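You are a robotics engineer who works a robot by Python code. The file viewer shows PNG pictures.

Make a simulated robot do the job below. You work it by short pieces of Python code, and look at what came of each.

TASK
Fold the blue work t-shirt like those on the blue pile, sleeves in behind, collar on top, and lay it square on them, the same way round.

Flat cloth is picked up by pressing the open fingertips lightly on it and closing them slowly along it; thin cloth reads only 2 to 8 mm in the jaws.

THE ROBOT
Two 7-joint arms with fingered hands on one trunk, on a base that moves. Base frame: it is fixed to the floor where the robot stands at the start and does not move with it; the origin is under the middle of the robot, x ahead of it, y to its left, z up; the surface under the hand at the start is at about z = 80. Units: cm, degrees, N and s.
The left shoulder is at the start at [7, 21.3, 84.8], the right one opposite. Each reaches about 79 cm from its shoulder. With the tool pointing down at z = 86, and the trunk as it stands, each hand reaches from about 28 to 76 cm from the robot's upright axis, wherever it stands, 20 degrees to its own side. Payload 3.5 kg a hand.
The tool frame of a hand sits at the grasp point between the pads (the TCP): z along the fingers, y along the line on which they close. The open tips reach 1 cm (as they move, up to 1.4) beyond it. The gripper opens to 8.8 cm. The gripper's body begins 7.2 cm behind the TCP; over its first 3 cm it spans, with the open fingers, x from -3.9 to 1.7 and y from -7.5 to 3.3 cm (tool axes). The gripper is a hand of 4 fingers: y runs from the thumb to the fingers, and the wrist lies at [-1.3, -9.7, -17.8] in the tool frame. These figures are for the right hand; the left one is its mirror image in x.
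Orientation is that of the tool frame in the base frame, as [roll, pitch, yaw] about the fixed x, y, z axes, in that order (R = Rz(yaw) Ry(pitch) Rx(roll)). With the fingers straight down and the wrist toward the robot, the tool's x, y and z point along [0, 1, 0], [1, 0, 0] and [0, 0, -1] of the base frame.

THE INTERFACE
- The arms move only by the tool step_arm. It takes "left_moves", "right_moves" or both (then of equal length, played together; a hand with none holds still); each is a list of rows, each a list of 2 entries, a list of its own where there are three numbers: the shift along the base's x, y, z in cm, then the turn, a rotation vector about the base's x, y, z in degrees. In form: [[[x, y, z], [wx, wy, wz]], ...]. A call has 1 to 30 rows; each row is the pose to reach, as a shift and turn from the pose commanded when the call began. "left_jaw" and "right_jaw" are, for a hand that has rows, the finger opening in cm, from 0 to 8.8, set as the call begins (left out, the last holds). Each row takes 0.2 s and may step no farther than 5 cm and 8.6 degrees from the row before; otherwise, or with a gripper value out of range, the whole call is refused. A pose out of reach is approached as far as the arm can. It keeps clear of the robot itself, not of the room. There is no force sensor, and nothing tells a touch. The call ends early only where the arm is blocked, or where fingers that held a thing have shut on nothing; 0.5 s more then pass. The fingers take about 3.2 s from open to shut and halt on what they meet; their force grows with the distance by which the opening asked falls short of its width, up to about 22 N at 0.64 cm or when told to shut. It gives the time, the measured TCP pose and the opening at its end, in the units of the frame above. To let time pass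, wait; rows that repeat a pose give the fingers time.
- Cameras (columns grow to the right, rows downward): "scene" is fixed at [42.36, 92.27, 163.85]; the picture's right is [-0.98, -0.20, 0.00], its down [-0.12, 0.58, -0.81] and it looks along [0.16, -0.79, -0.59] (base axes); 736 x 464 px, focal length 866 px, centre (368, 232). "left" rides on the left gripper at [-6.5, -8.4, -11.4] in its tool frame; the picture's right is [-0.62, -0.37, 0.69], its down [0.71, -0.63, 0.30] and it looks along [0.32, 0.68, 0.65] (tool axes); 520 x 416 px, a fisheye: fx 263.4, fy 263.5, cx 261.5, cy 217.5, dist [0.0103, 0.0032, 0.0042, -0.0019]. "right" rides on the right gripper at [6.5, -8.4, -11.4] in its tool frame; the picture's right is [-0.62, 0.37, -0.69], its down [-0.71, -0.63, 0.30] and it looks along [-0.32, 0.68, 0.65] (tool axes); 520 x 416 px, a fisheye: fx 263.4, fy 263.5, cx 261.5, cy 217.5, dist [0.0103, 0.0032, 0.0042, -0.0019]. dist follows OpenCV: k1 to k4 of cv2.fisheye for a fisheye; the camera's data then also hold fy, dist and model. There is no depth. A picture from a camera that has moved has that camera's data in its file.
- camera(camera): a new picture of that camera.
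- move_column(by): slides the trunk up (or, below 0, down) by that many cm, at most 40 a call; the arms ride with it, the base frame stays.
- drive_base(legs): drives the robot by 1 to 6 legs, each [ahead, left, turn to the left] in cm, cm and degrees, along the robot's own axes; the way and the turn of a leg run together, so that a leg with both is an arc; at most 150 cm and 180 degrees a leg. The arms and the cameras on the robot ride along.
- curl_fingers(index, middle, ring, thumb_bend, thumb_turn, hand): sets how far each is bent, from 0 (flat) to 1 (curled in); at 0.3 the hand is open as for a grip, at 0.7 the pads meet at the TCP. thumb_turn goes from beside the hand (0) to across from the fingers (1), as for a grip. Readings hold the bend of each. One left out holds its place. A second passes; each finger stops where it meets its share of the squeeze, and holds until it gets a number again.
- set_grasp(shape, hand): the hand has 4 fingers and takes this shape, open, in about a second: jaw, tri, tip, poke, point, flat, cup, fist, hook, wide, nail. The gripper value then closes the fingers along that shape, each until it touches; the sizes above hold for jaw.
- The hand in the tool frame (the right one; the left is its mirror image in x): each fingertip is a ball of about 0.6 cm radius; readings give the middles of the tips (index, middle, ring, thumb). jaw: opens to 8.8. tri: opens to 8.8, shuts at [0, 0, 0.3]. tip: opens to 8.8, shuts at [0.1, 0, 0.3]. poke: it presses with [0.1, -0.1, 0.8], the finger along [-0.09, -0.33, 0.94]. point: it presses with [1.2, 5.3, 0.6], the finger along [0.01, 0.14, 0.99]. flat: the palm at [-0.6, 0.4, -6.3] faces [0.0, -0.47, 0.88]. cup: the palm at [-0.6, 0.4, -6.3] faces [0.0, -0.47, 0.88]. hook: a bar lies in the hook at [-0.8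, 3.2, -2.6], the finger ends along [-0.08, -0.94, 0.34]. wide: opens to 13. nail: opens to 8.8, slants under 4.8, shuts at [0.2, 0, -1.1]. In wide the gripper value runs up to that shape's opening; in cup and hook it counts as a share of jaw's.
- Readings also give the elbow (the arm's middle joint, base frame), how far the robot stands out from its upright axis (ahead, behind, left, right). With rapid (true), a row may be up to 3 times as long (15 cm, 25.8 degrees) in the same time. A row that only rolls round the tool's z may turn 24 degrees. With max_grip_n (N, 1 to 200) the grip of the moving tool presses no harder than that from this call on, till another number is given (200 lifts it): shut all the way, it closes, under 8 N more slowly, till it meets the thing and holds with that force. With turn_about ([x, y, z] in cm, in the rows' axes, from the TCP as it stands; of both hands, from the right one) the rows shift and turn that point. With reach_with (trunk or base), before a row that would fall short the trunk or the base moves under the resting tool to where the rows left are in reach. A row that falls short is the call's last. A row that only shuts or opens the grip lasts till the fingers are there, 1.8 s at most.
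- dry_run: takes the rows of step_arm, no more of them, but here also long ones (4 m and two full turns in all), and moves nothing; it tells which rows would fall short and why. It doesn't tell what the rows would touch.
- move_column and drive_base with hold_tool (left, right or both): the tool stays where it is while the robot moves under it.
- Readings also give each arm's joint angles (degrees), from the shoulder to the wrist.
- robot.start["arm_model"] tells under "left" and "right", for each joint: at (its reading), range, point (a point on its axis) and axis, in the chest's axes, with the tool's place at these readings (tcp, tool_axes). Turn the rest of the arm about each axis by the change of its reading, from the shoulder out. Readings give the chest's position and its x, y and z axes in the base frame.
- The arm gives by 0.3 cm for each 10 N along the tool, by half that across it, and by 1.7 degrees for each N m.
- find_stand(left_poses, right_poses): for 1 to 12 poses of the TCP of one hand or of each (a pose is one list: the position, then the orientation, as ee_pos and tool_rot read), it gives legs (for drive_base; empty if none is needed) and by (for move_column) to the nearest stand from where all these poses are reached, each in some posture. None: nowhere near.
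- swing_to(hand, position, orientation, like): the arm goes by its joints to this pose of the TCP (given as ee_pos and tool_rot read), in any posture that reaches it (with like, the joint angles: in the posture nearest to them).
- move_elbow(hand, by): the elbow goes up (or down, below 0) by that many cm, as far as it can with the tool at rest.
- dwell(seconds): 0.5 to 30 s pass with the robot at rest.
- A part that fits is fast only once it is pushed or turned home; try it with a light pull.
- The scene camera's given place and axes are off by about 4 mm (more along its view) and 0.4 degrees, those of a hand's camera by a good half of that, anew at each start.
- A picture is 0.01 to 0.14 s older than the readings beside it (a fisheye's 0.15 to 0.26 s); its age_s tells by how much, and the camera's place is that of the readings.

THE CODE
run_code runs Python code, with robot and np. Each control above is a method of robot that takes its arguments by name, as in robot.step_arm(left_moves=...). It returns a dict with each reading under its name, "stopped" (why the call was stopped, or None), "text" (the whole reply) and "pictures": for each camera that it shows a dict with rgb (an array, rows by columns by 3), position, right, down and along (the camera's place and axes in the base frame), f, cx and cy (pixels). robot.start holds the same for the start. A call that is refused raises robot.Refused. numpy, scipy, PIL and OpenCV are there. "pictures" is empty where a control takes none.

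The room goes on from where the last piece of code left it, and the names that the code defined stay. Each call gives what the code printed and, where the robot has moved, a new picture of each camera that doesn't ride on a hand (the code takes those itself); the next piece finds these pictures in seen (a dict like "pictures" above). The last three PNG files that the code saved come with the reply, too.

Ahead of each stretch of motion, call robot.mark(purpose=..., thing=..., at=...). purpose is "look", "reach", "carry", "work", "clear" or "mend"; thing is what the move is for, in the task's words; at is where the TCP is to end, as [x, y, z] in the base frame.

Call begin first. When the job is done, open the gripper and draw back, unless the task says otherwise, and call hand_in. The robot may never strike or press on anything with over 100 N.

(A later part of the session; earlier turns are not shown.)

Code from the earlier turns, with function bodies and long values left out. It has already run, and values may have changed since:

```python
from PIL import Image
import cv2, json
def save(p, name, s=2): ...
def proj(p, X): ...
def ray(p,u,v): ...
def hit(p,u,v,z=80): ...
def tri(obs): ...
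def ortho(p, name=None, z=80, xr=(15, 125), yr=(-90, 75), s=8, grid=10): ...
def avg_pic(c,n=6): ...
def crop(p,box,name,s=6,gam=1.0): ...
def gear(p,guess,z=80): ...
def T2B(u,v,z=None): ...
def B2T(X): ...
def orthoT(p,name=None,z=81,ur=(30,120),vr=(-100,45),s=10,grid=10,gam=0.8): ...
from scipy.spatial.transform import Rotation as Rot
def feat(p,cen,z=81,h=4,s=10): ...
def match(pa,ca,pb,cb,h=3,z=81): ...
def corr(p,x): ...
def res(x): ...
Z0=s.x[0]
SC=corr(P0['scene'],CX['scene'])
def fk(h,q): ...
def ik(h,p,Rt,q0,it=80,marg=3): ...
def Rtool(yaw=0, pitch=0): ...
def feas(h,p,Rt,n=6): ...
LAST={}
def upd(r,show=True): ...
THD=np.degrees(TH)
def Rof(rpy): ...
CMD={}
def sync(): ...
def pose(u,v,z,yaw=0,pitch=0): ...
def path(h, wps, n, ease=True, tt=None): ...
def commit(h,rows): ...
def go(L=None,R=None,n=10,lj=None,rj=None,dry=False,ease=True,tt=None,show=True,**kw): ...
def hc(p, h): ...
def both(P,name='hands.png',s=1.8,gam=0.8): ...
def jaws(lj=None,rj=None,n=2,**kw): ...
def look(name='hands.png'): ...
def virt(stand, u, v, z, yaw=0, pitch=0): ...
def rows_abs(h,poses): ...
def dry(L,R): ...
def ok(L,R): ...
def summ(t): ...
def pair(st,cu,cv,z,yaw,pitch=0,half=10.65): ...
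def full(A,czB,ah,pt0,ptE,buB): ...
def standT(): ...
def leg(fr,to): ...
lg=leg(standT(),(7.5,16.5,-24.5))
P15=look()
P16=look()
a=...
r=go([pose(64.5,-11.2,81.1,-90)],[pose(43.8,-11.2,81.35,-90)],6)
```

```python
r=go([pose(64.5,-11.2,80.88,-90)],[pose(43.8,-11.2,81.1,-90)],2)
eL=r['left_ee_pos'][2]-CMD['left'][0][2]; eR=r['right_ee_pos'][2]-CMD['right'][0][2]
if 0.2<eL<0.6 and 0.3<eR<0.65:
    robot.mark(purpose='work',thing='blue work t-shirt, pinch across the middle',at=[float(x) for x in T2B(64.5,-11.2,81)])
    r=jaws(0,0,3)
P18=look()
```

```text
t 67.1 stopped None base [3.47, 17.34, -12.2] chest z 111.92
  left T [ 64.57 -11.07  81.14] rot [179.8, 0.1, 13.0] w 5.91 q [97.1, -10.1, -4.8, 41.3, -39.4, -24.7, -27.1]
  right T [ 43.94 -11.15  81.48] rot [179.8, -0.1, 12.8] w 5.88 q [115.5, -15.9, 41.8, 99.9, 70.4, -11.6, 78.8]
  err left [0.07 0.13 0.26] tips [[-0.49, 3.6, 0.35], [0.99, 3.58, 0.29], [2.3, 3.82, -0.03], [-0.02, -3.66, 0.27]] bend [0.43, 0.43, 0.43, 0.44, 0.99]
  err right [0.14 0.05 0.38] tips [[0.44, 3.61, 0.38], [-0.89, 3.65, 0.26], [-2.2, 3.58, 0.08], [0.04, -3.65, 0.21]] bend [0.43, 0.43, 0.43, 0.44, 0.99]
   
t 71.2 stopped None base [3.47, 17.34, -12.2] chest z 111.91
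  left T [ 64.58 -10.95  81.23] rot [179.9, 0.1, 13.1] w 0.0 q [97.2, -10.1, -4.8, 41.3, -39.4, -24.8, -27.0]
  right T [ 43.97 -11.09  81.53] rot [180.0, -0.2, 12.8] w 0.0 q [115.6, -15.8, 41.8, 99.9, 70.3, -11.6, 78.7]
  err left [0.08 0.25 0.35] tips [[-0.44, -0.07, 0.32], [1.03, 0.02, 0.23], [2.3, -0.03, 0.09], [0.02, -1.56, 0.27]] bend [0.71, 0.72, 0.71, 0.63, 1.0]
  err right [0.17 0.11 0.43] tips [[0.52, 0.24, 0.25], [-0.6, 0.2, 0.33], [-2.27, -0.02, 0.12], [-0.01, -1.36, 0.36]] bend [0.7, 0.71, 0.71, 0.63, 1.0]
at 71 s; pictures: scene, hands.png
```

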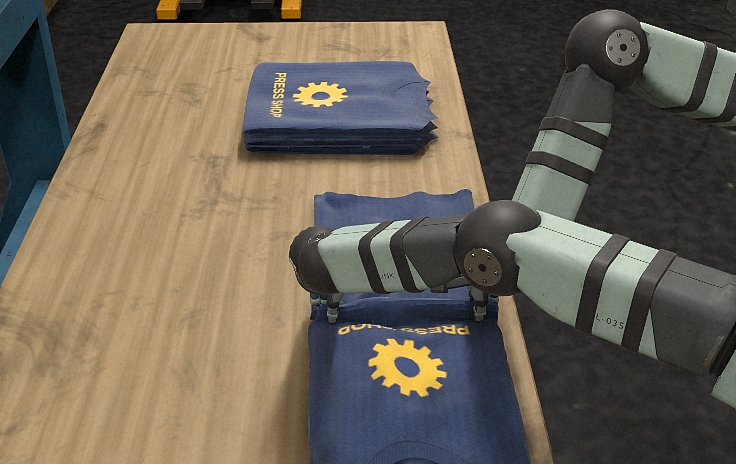

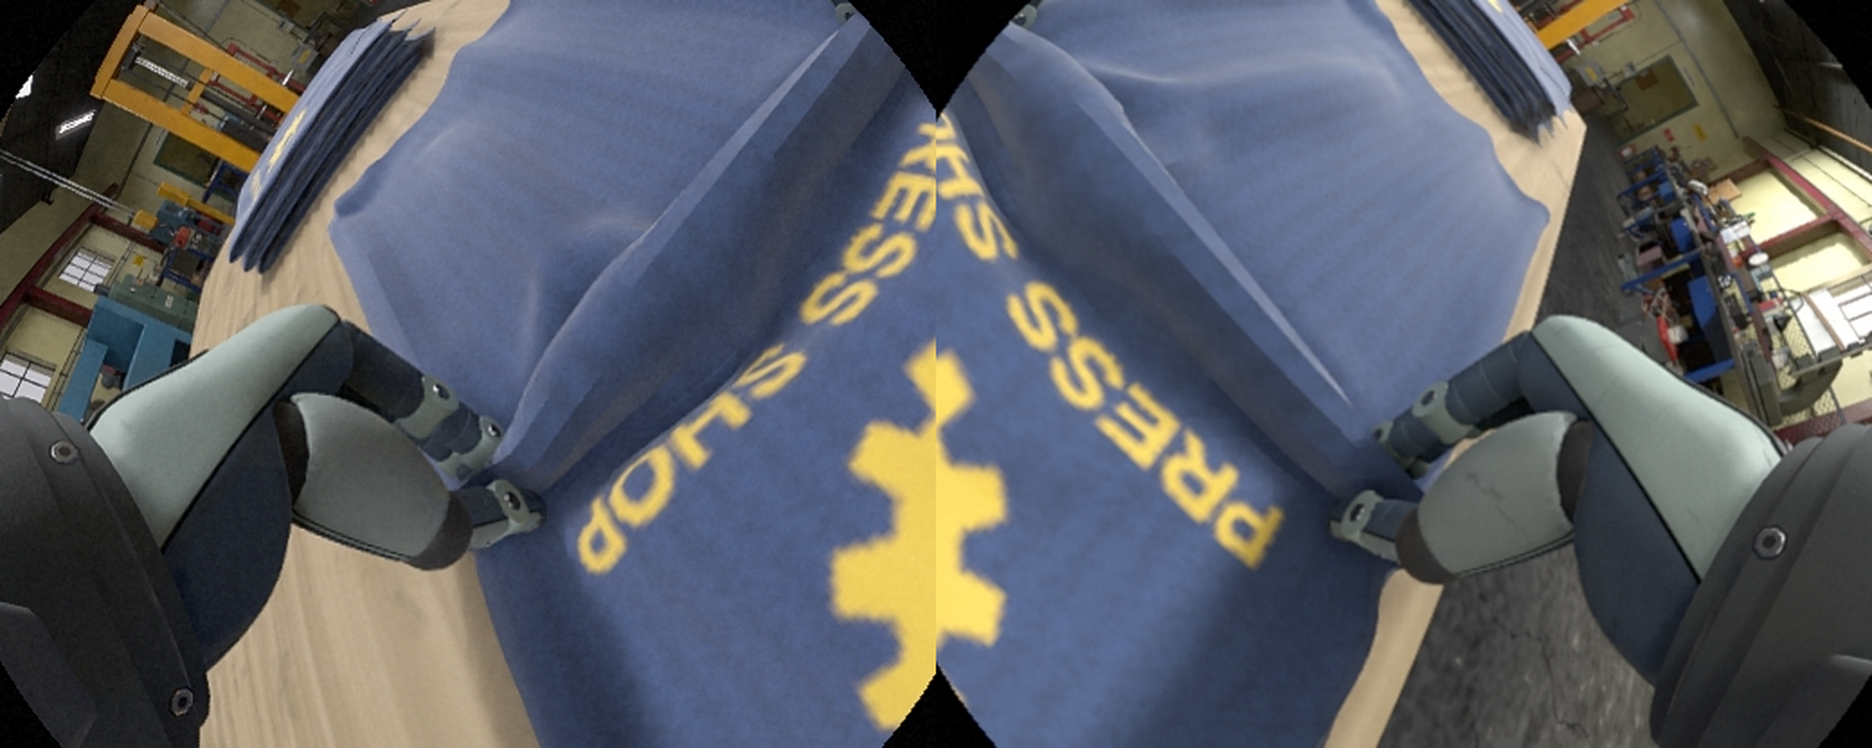

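```python
r=go([pose(64.6,-11.2,104,-90)],[pose(43.7,-11.2,104.3,-90)],20,dry=True)
robot.mark(purpose='work',thing='blue work t-shirt, lift it by the middle so it hangs folded in half',at=[float(x) for x in T2B(64.6,-11.2,116)])
r=go([pose(64.6,-11.2,92,-90)],[pose(43.7,-11.2,92.3,-90)],11)
P19=look(); save(P19['scene'],'scene.png')
```

```text
every row is in reach
left fingertips at the last pose, as now bent (base frame): [[65.0, 3.4, 103.7], [66.5, 3.7, 103.7], [67.7, 4.0, 103.9], [65.2, 5.0, 103.7]]
right fingertips at the last pose, as now bent (base frame): [[45.7, -1.2, 104.1], [44.6, -1.4, 104.1], [42.9, -1.6, 104.3], [44.9, 0.2, 104.1]]
t 74.6 stopped None base [3.47, 17.34, -12.2] chest z 111.88
  left T [ 64.73 -11.02  91.92] rot [179.8, 0.3, 13.1] w 0.0 q [112.6, -9.8, -3.5, 49.6, -43.8, -29.8, -21.8]
  right T [ 43.82 -11.11  92.3 ] rot [-180.0, 0.0, 12.9] w 0.0 q [134.4, -11.9, 47.8, 106.6, 71.0, -24.2, 73.3]
  err left [ 0.13  0.18 -0.08] tips [[-0.44, -0.07, 0.32], [1.1, 0.05, 0.25], [2.3, -0.03, 0.09], [0.02, -1.56, 0.27]] bend [0.71, 0.72, 0.71, 0.63, 1.0]
  err right [0.12 0.09 0.  ] tips [[0.44, 0.21, 0.42], [-0.6, 0.2, 0.33], [-2.27, -0.02, 0.12], [-0.01, -1.36, 0.36]] bend [0.7, 0.71, 0.72, 0.63, 1.0]
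at 75 s; pictures: scene, hands.png, scene.png
```

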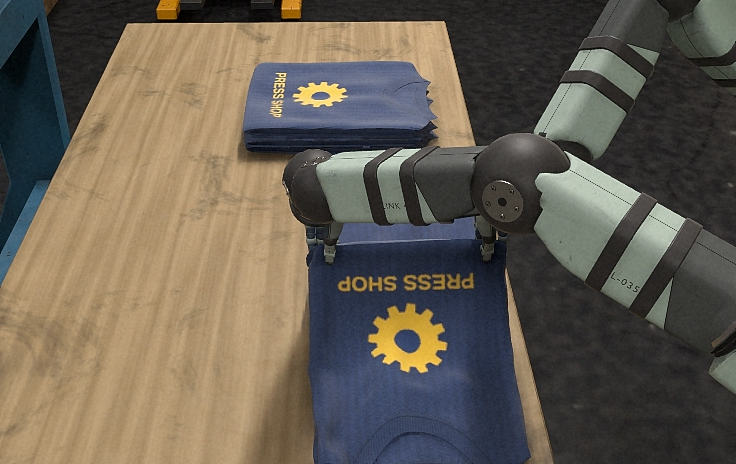

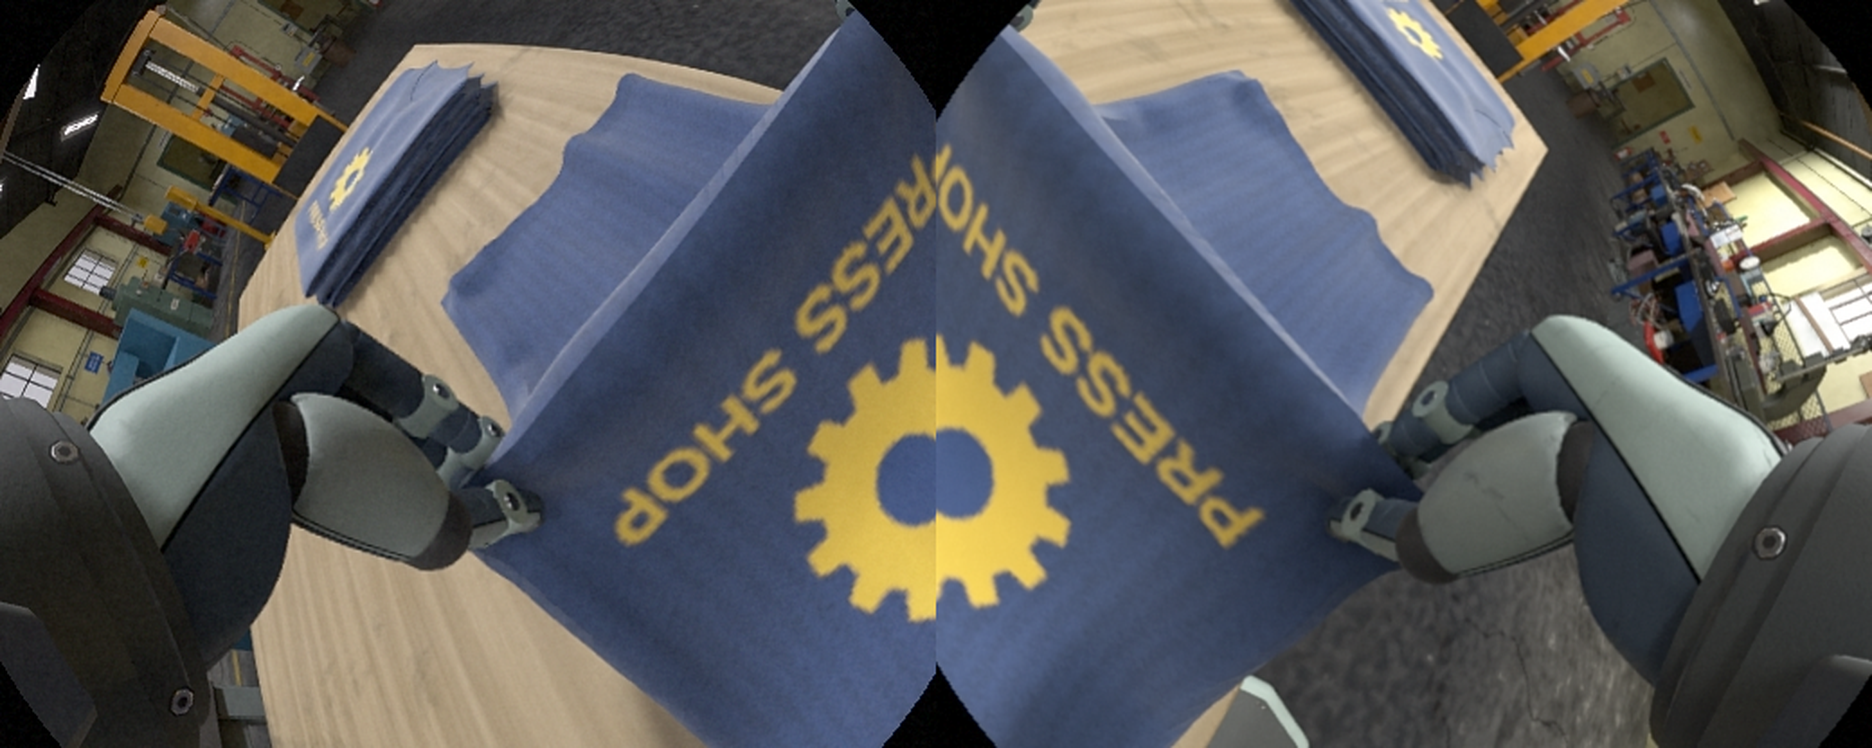

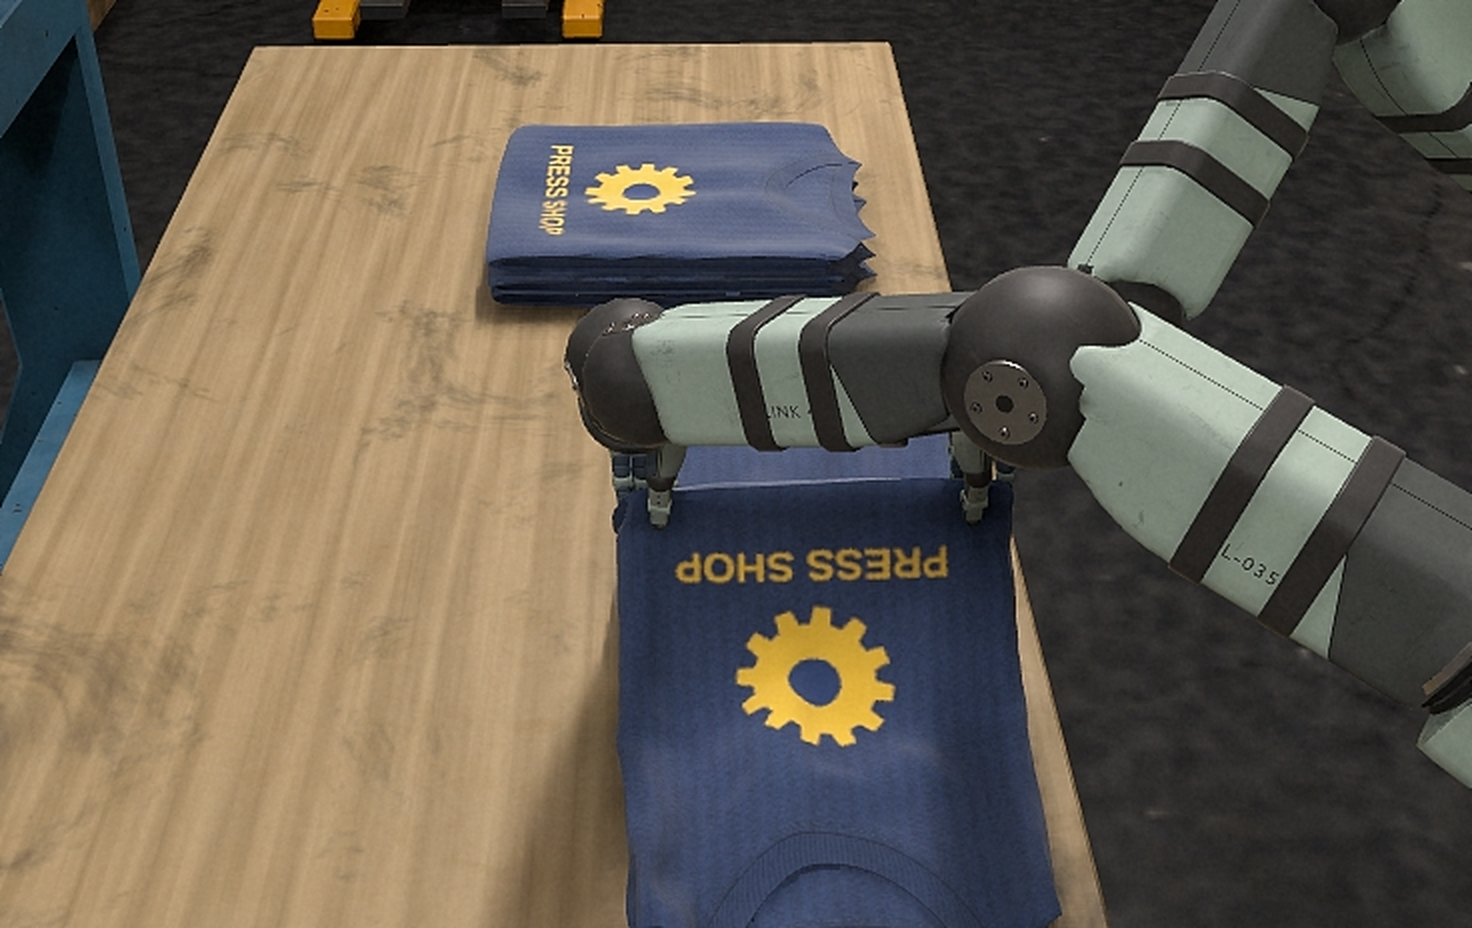

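```python
r=go([pose(64.6,-11.2,104,-90)],[pose(43.7,-11.2,104.3,-90)],11)
if r['stopped'] is None:
    r=upd(robot.move_column(by=12)); 
    for h in CMD: CMD[h]=(CMD[h][0]+np.array([0,0,12.]),CMD[h][1])
    for h in CMD: print(B2T(np.array(r[h+'_ee_pos'])-CMD[h][0]).round(2))
P20=look(); save(P20['scene'],'scene.png')
```

```text
t 77.9 stopped None base [3.47, 17.34, -12.2] chest z 111.85
  left T [ 64.64 -11.04 104.01] rot [179.8, 0.4, 13.2] w 0.0 q [121.2, -6.1, 4.1, 42.7, -46.5, -45.7, -14.1]
  right T [ 43.84 -11.08 104.31] rot [-180.0, 0.0, 13.0] w 0.0 q [152.8, -10.9, 47.9, 102.3, 72.4, -40.5, 58.2]
  err left [0.04 0.16 0.01] tips [[-0.44, -0.07, 0.32], [1.1, 0.05, 0.25], [2.3, -0.03, 0.09], [0.02, -1.56, 0.27]] bend [0.71, 0.72, 0.71, 0.63, 1.0]
  err right [0.14 0.12 0.01] tips [[0.44, 0.21, 0.42], [-0.6, 0.2, 0.33], [-2.3, -0.16, 0.07], [-0.01, -1.36, 0.36]] bend [0.7, 0.71, 0.72, 0.63, 1.0]
   
t 80.1 stopped None base [3.47, 17.34, -12.2] chest z 123.9
  left T [ 64.68 -11.17 115.91] rot [179.8, 0.3, 13.2] w 0.0 q [120.7, -6.7, 2.4, 41.7, -48.5, -45.0, -12.2]
  right T [ 43.87 -11.12 116.28] rot [-180.0, 0.0, 13.0] w 0.0 q [152.7, -10.8, 48.1, 102.4, 72.6, -40.3, 58.4]
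[ 0.08  0.03 -0.09]
[ 0.17  0.08 -0.02]
at 81 s; pictures: scene, hands.png, scene.png
```

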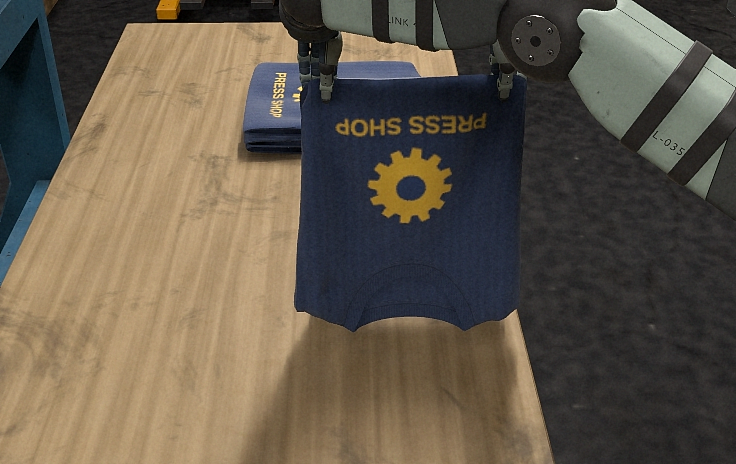

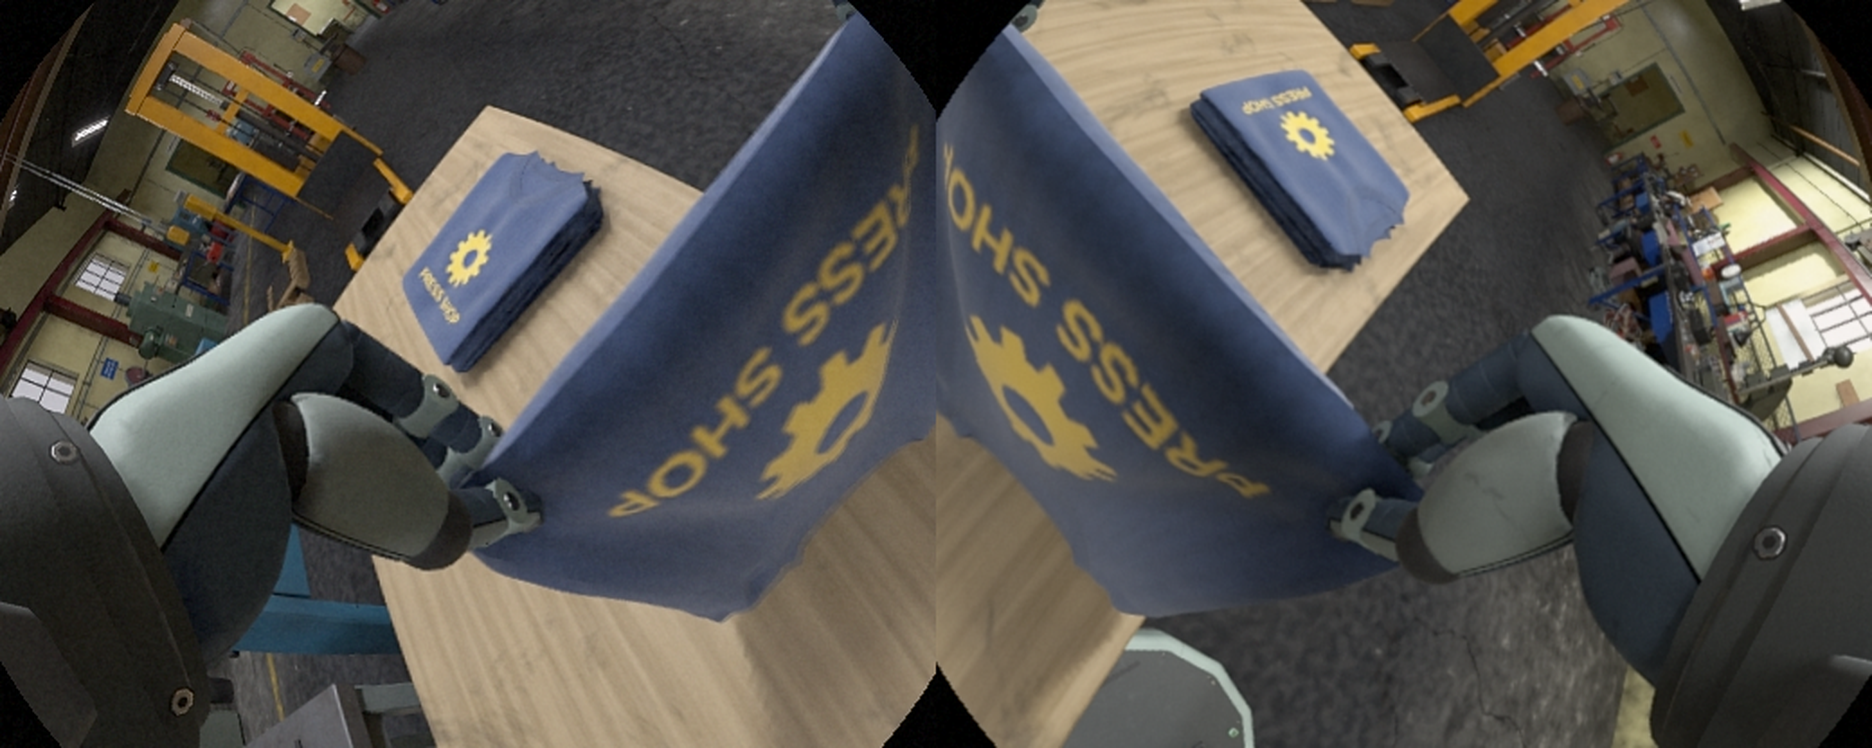

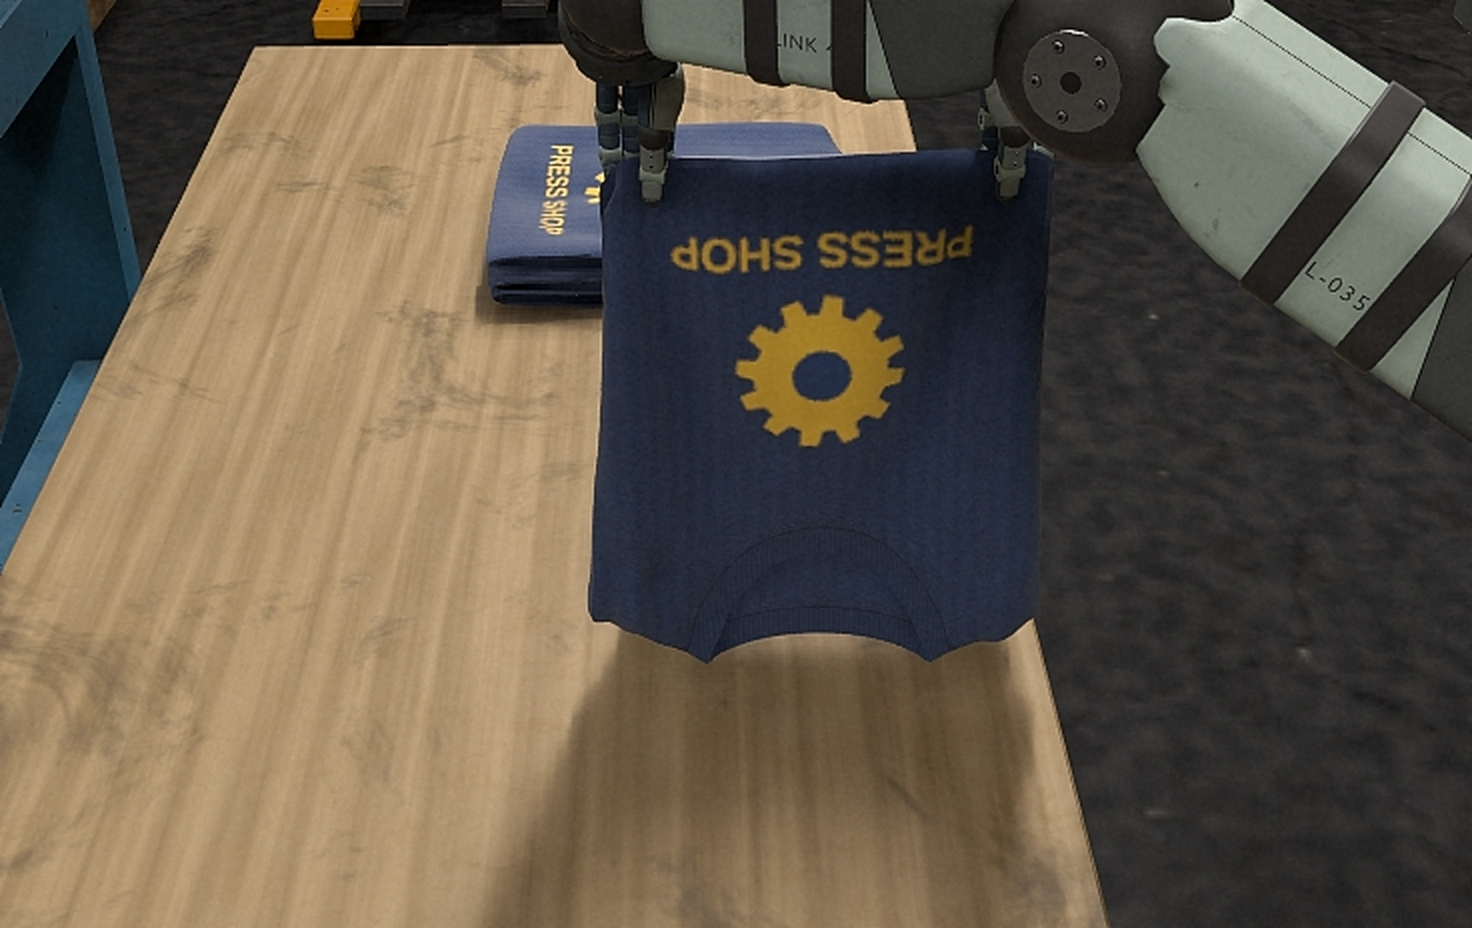

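```python
L20,R20=hc(P20['left'],'left'),hc(P20['right'],'right')
X,e=tri([(P20['scene'],353.5,331),(L20,722/1.8,621/1.8)]); print('neck pt',B2T(X).round(1),e)
def gearT(p,cen,z,h=6.0):
    im=orthoT(p,None,z,(cen[0]-h,cen[0]+h),(cen[1]-7,cen[1]+7),20,0,1.0).astype(int)
    m=((im[...,0]-im[...,2])>20).astype(np.uint8)
    n,lab,st,c=cv2.connectedComponentsWithStats(m); i=1+np.argmax(st[1:,4])
    return proj(p,T2B(cen[0]+h-c[i][1]/20,cen[1]+7-c[i][0]/20,z))
o=[(p,*gearT(p,(67,-69),85.5)) for p in (SC,L20,R20)]
for idx in [(0,1,2),(1,2),(0,1),(0,2)]:
    X,e=tri([o[i] for i in idx]); print(idx,B2T(X).round(2),np.round(e,2))
a=[orthoT(p,None,85.6,(35,90),(-92,-45),13,5) for p in (SC,L20,R20)]
Image.fromarray(np.hstack(a)).save('a.png')
```

```text
neck pt [65.  -4.4 86.2] [4.119292524198486, 4.119292524198462]
(0, 1, 2) [ 66.98 -67.59  86.48] [0.07 0.14 0.19]
(1, 2) [ 67.25 -68.93  85.59] [0.14 0.14]
(0, 1) [ 66.98 -67.15  86.83] [0.05 0.05]
(0, 2) [ 66.9  -67.4   86.54] [0.12 0.12]
at 81 s; pictures: a.png
```

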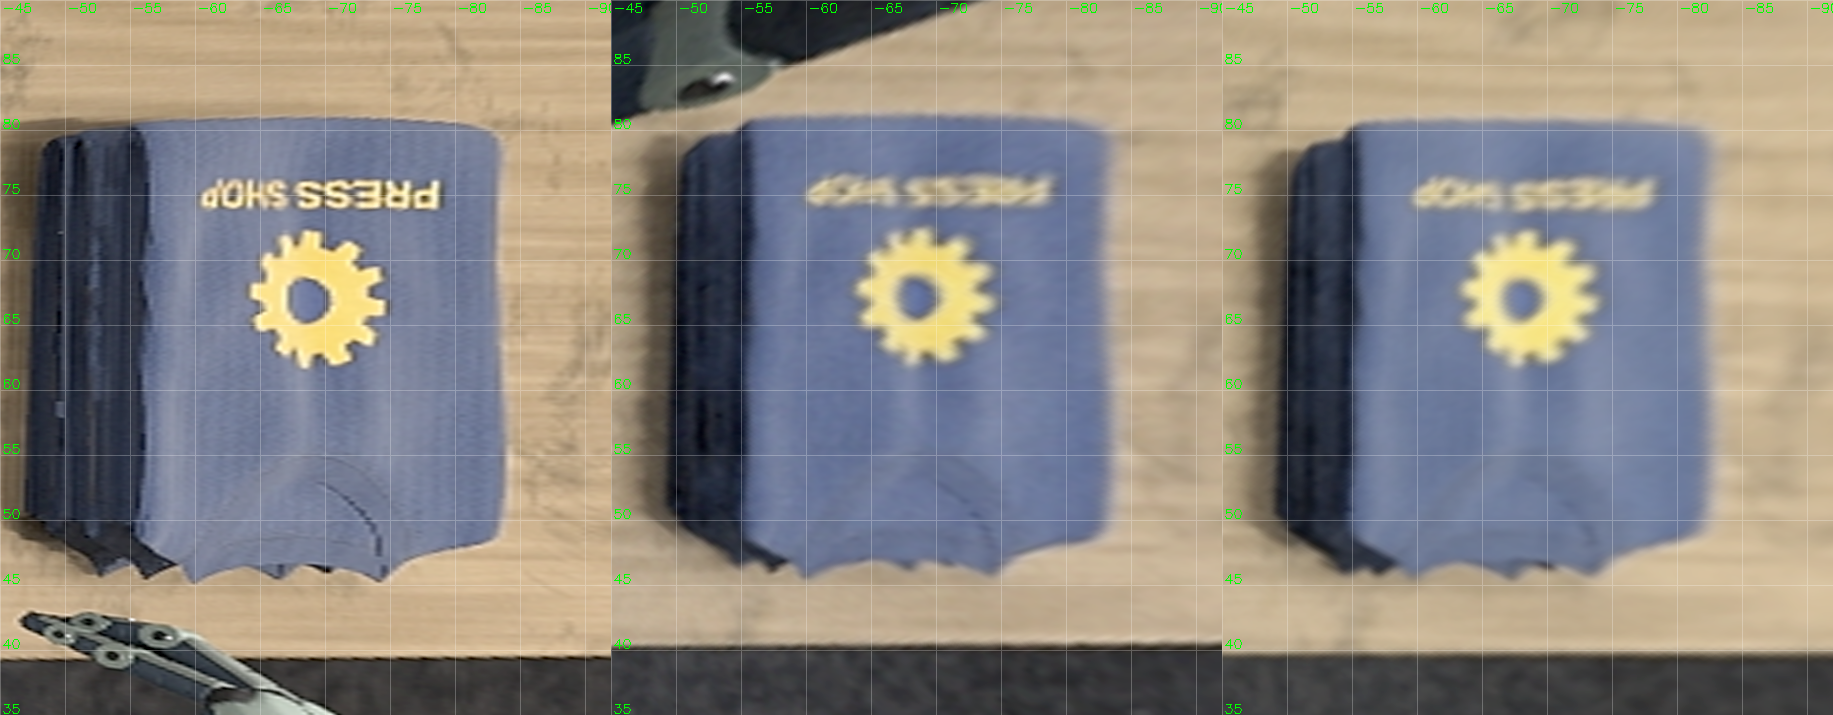

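```python
X,e=tri([(P20['scene'],296,308),(L20,722/1.8,621/1.8)]); print('shoulder corner',B2T(X).round(1),e)
for px in [(353.5,331),(465.5,330.5)]:
    d=B2T(ray(P20['scene'],*px)); p0=B2T(P20['scene']['position']); print([ (p0+d*(v-p0[1])/d[1]).round(1) for v in (-11,-9,-7)])
HALF=10.45
def pairT(cu,cv,z,yaw,pitch=0):
    c,s=np.cos(np.radians(yaw)),np.sin(np.radians(yaw))
    return pose(cu-s*HALF,cv+c*HALF,z-0.1,yaw,pitch),pose(cu+s*HALF,cv-c*HALF,z+0.1,yaw,pitch)
st=standT(); print(st)
for ah,pt0 in [(36,-20),(38,-15),(40,-10),(42,-10)]:
    tu,tv=st[0]+ah*np.cos(np.radians(st[2])),st[1]+ah*np.sin(np.radians(st[2]))
    S=[pairT(54.15+(tu-54.15)*f,-11.2+(tv+11.2)*f,116.15+0.8*f,-90+(st[2]+90)*f,pt0*f) for f in (.2,.4,.6,.8,1)]
    for buB,ptE in [(6.5,0),(9,-10),(10,-15)]:
        B=(buB,-69,0,123.9); u0=buB+ah
        S2=[pair(B,u0,-69,114.5,0,pt0,HALF)]+[pair(B,u0+(78.5-u0)*f,-69,114.5+(88-114.5)*f,0,pt0+(ptE-pt0)*f,HALF) for f in (.2,.4,.6,.8,1)]+[pair(B,80.5,-69,89,0,ptE,HALF),pair(B,80.5,-69,95,0,0,HALF)]
        print(ah,pt0,buB,ptE,summ(dry([a for a,b in S+S2],[b for a,b in S+S2])))
```

```text
shoulder corner [68.8 -5.4 87.4] [0.02863391048770358, 0.028633910487687354]
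[array([ 61.2, -11. ,  77.9]), array([61.2, -9. , 79.8]), array([61.2, -7. , 81.7])]
[array([ 45. , -11. ,  77.7]), array([45.3, -9. , 79.6]), array([45.7, -7. , 81.5])]
[  7.22541921  16.14031652 -25.        ]
36 -20 6.5 0 left12:1.1/0.0 right12,13:1.7/0.0
36 -20 9 -10 left12:1.6/0.0 right12:2.0/0.0
36 -20 10 -15 left12:2.2/0.0 right11,12:0.4/0.0
38 -15 6.5 0 left12:1.1/0.0 right12,13:1.7/0.0
38 -15 9 -10 left12:1.6/0.0 right12:2.0/0.0
38 -15 10 -15 left12:2.2/0.0 right11,12:0.4/0.0
40 -10 6.5 0 left12:1.1/0.0 right12,13:1.7/0.0
40 -10 9 -10 left12:1.6/0.0 right12:2.0/0.0
40 -10 10 -15 left12:2.2/0.0 right11,12:0.4/0.0
42 -10 6.5 0 left12:1.1/0.0 right12,13:1.7/0.0
42 -10 9 -10 left12:1.5/0.0 right12:2.0/0.0
42 -10 10 -15 left12:2.2/0.0 right11,12:0.5/0.0
at 81 s; pictures: scene
```

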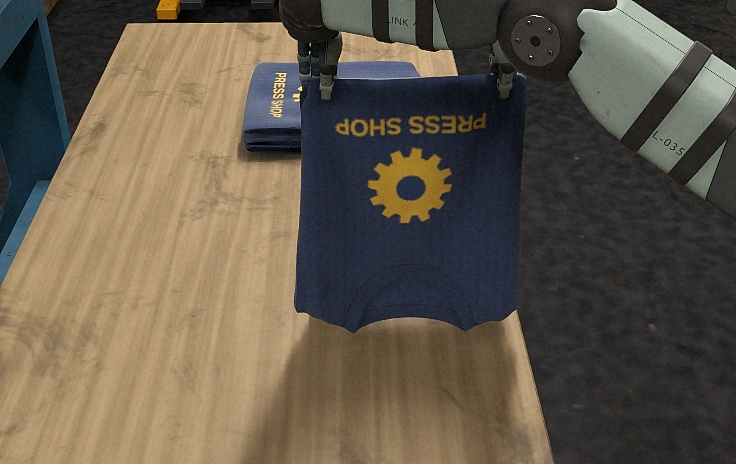

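```python
ah,pt0=39,-12
tu,tv=st[0]+ah*np.cos(np.radians(st[2])),st[1]+ah*np.sin(np.radians(st[2]))
S=[pairT(54.15+(tu-54.15)*f,-11.2+(tv+11.2)*f,116.15+0.9*f,-90+(st[2]+90)*f,pt0*f) for f in np.linspace(0,1,9)[1:]]
WL=[a for a,b in S]; WR=[b for a,b in S]; tt=np.linspace(0,1,9)
r=go(WL,WR,20,dry=True,tt=tt)
if 'every row is in reach' in r['text']:
    robot.mark(purpose='carry',thing='folded blue work t-shirt, to the blue pile',at=[float(x) for x in T2B(40,-58.5,117)])
    r=go(WL,WR,20,tt=tt)
    P21=look(); save(P21['scene'],'scene.png')
```

```text
every row is in reach
left fingertips at the last pose, as now bent (base frame): [[43.6, 19.0, 116.6], [44.0, 20.5, 116.6], [44.3, 21.7, 116.8], [42.3, 19.8, 117.0]]
right fingertips at the last pose, as now bent (base frame): [[39.8, -0.5, 116.8], [39.5, -1.6, 116.9], [38.9, -3.2, 117.2], [38.1, -0.7, 117.2]]
t 86.6 stopped None base [3.47, 17.34, -12.2] chest z 123.83
  left T [ 46.97   9.24 116.95] rot [-168.1, 0.0, 77.7] w 0.0 q [169.8, 15.7, 39.8, 129.9, 36.2, -24.0, 11.8]
  right T [ 38.26  -9.72 117.24] rot [-168.0, 0.2, 77.8] w 0.0 q [156.2, 24.8, 59.0, 127.7, 58.6, -22.2, 8.7]
  err left [-0.02  0.12 -0.  ] tips [[-0.44, -0.07, 0.32], [1.1, 0.05, 0.25], [2.37, 0.02, 0.12], [0.26, -1.46, 0.28]] bend [0.71, 0.71, 0.71, 0.64, 1.0]
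  err right [0.1  0.1  0.09] tips [[0.45, 0.34, 0.47], [-0.6, -0.02, 0.31], [-2.21, -0.39, -0.06], [0.44, -1.41, 0.34]] bend [0.7, 0.72, 0.73, 0.64, 0.98]
at 88 s; pictures: scene, hands.png, scene.png
```

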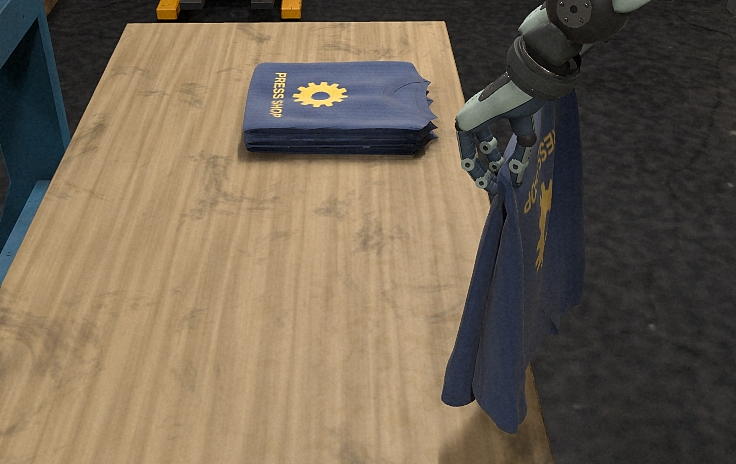

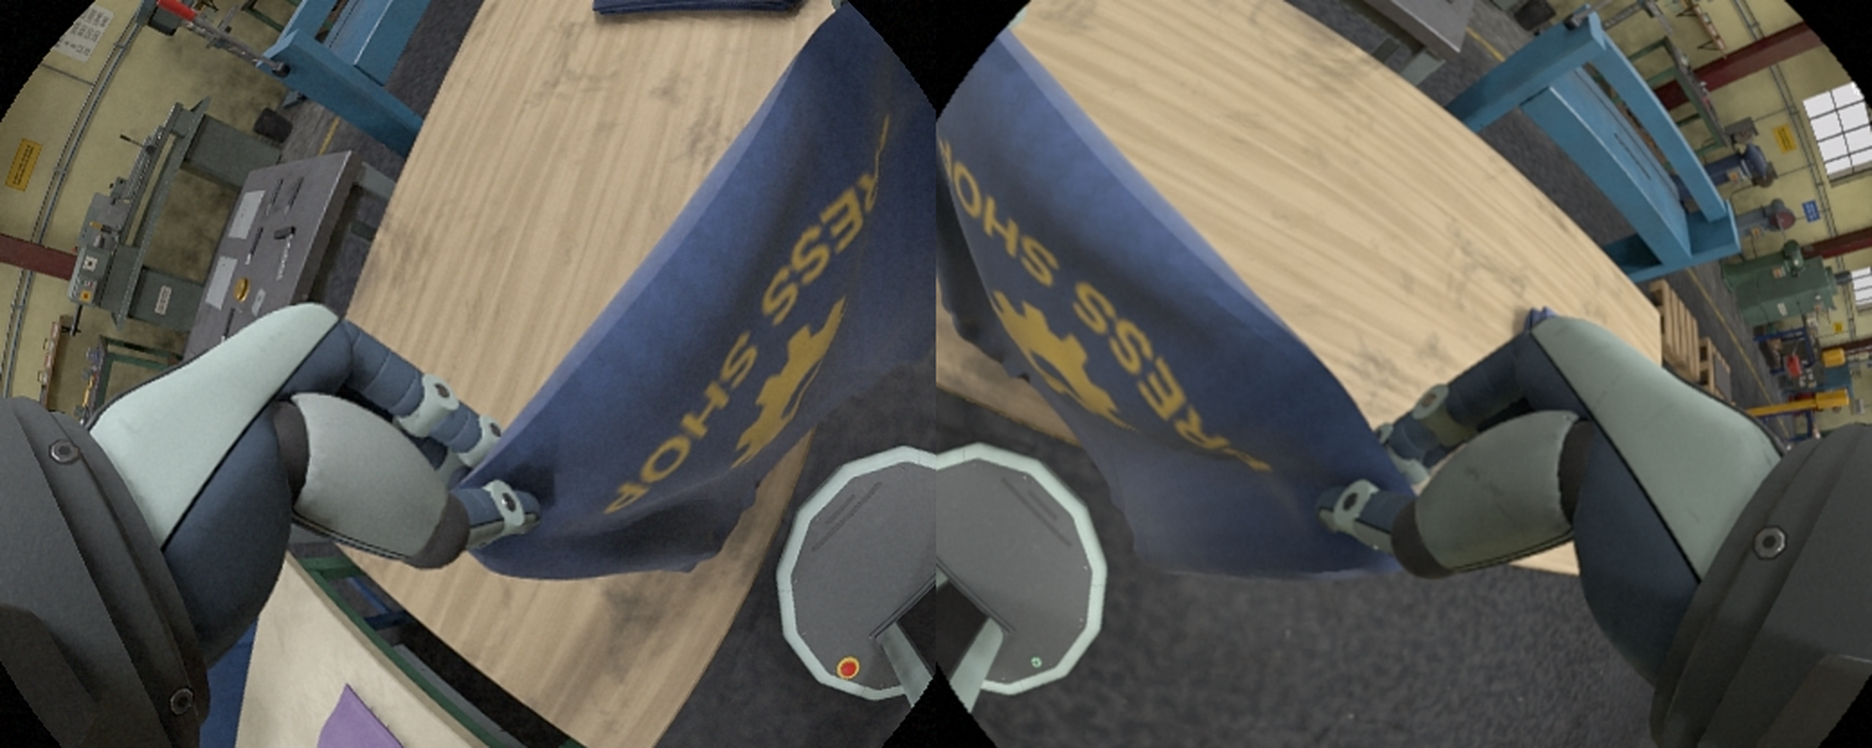

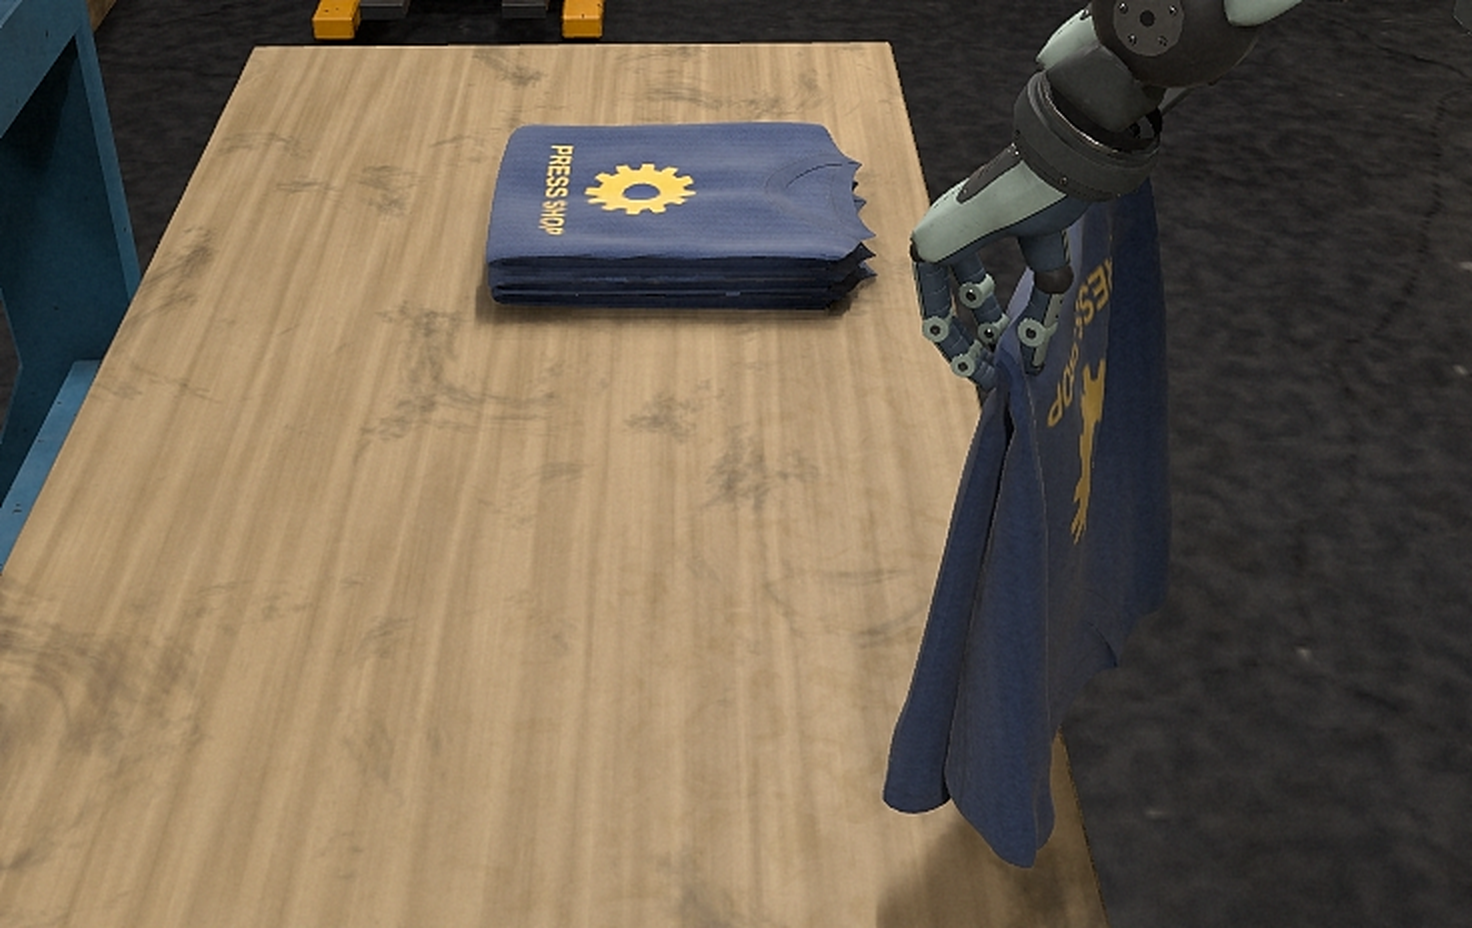

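```python
def ride(fr,to):
    # the commanded poses ride with the base
    d=np.radians(to[2]-fr[2]); Rz=Rot.from_euler('z',d).as_matrix()
    for h in CMD:
        p,R=CMD[h]; CMD[h]=(Rz@(p-np.r_[fr[:2],0])+np.r_[to[:2],0],Rz@R)
b0=np.array(LAST['robot x, y, heading'])
lg=leg(standT(),(1.0,-69,0)); print(lg)
r=upd(robot.drive_base(legs=[lg])); ride(b0,np.array(LAST['robot x, y, heading'])); print(standT(), r['text'].split('time_s')[0])
for h in CMD: print(B2T(np.array(r[h+'_ee_pos'])-CMD[h][0]).round(2),r[h+'_fingertips'])
P22=look(); save(P22['scene'],'scene.png')
```

```text
[12.448400571715267, -85.1433936849566, 25.0]
t 96.5 stopped None base [17.16, -66.71, 14.0] chest z 123.83
  left T [ 40.52 -57.39 116.96] rot [-168.1, 0.1, 103.6] w 0.0 q [169.8, 15.7, 39.8, 129.9, 36.2, -24.0, 11.8]
  right T [ 40.95 -78.22 117.24] rot [-168.0, 0.3, 103.9] w 0.0 q [156.1, 24.8, 59.0, 127.8, 58.6, -22.2, 8.8]
[  1.95406264 -68.85398564   1.2       ] 
[-0.21  0.2   0.01] [[-0.44, -0.07, 0.32], [1.08, 0.1, 0.33], [2.34, 0.19, 0.14], [0.27, -1.43, 0.37]]
[-0.22  0.27  0.09] [[0.64, 0.29, 0.39], [-0.8, -0.11, 0.28], [-2.21, -0.39, -0.06], [0.67, -1.28, 0.28]]
at 97 s; pictures: scene, hands.png, scene.png
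```

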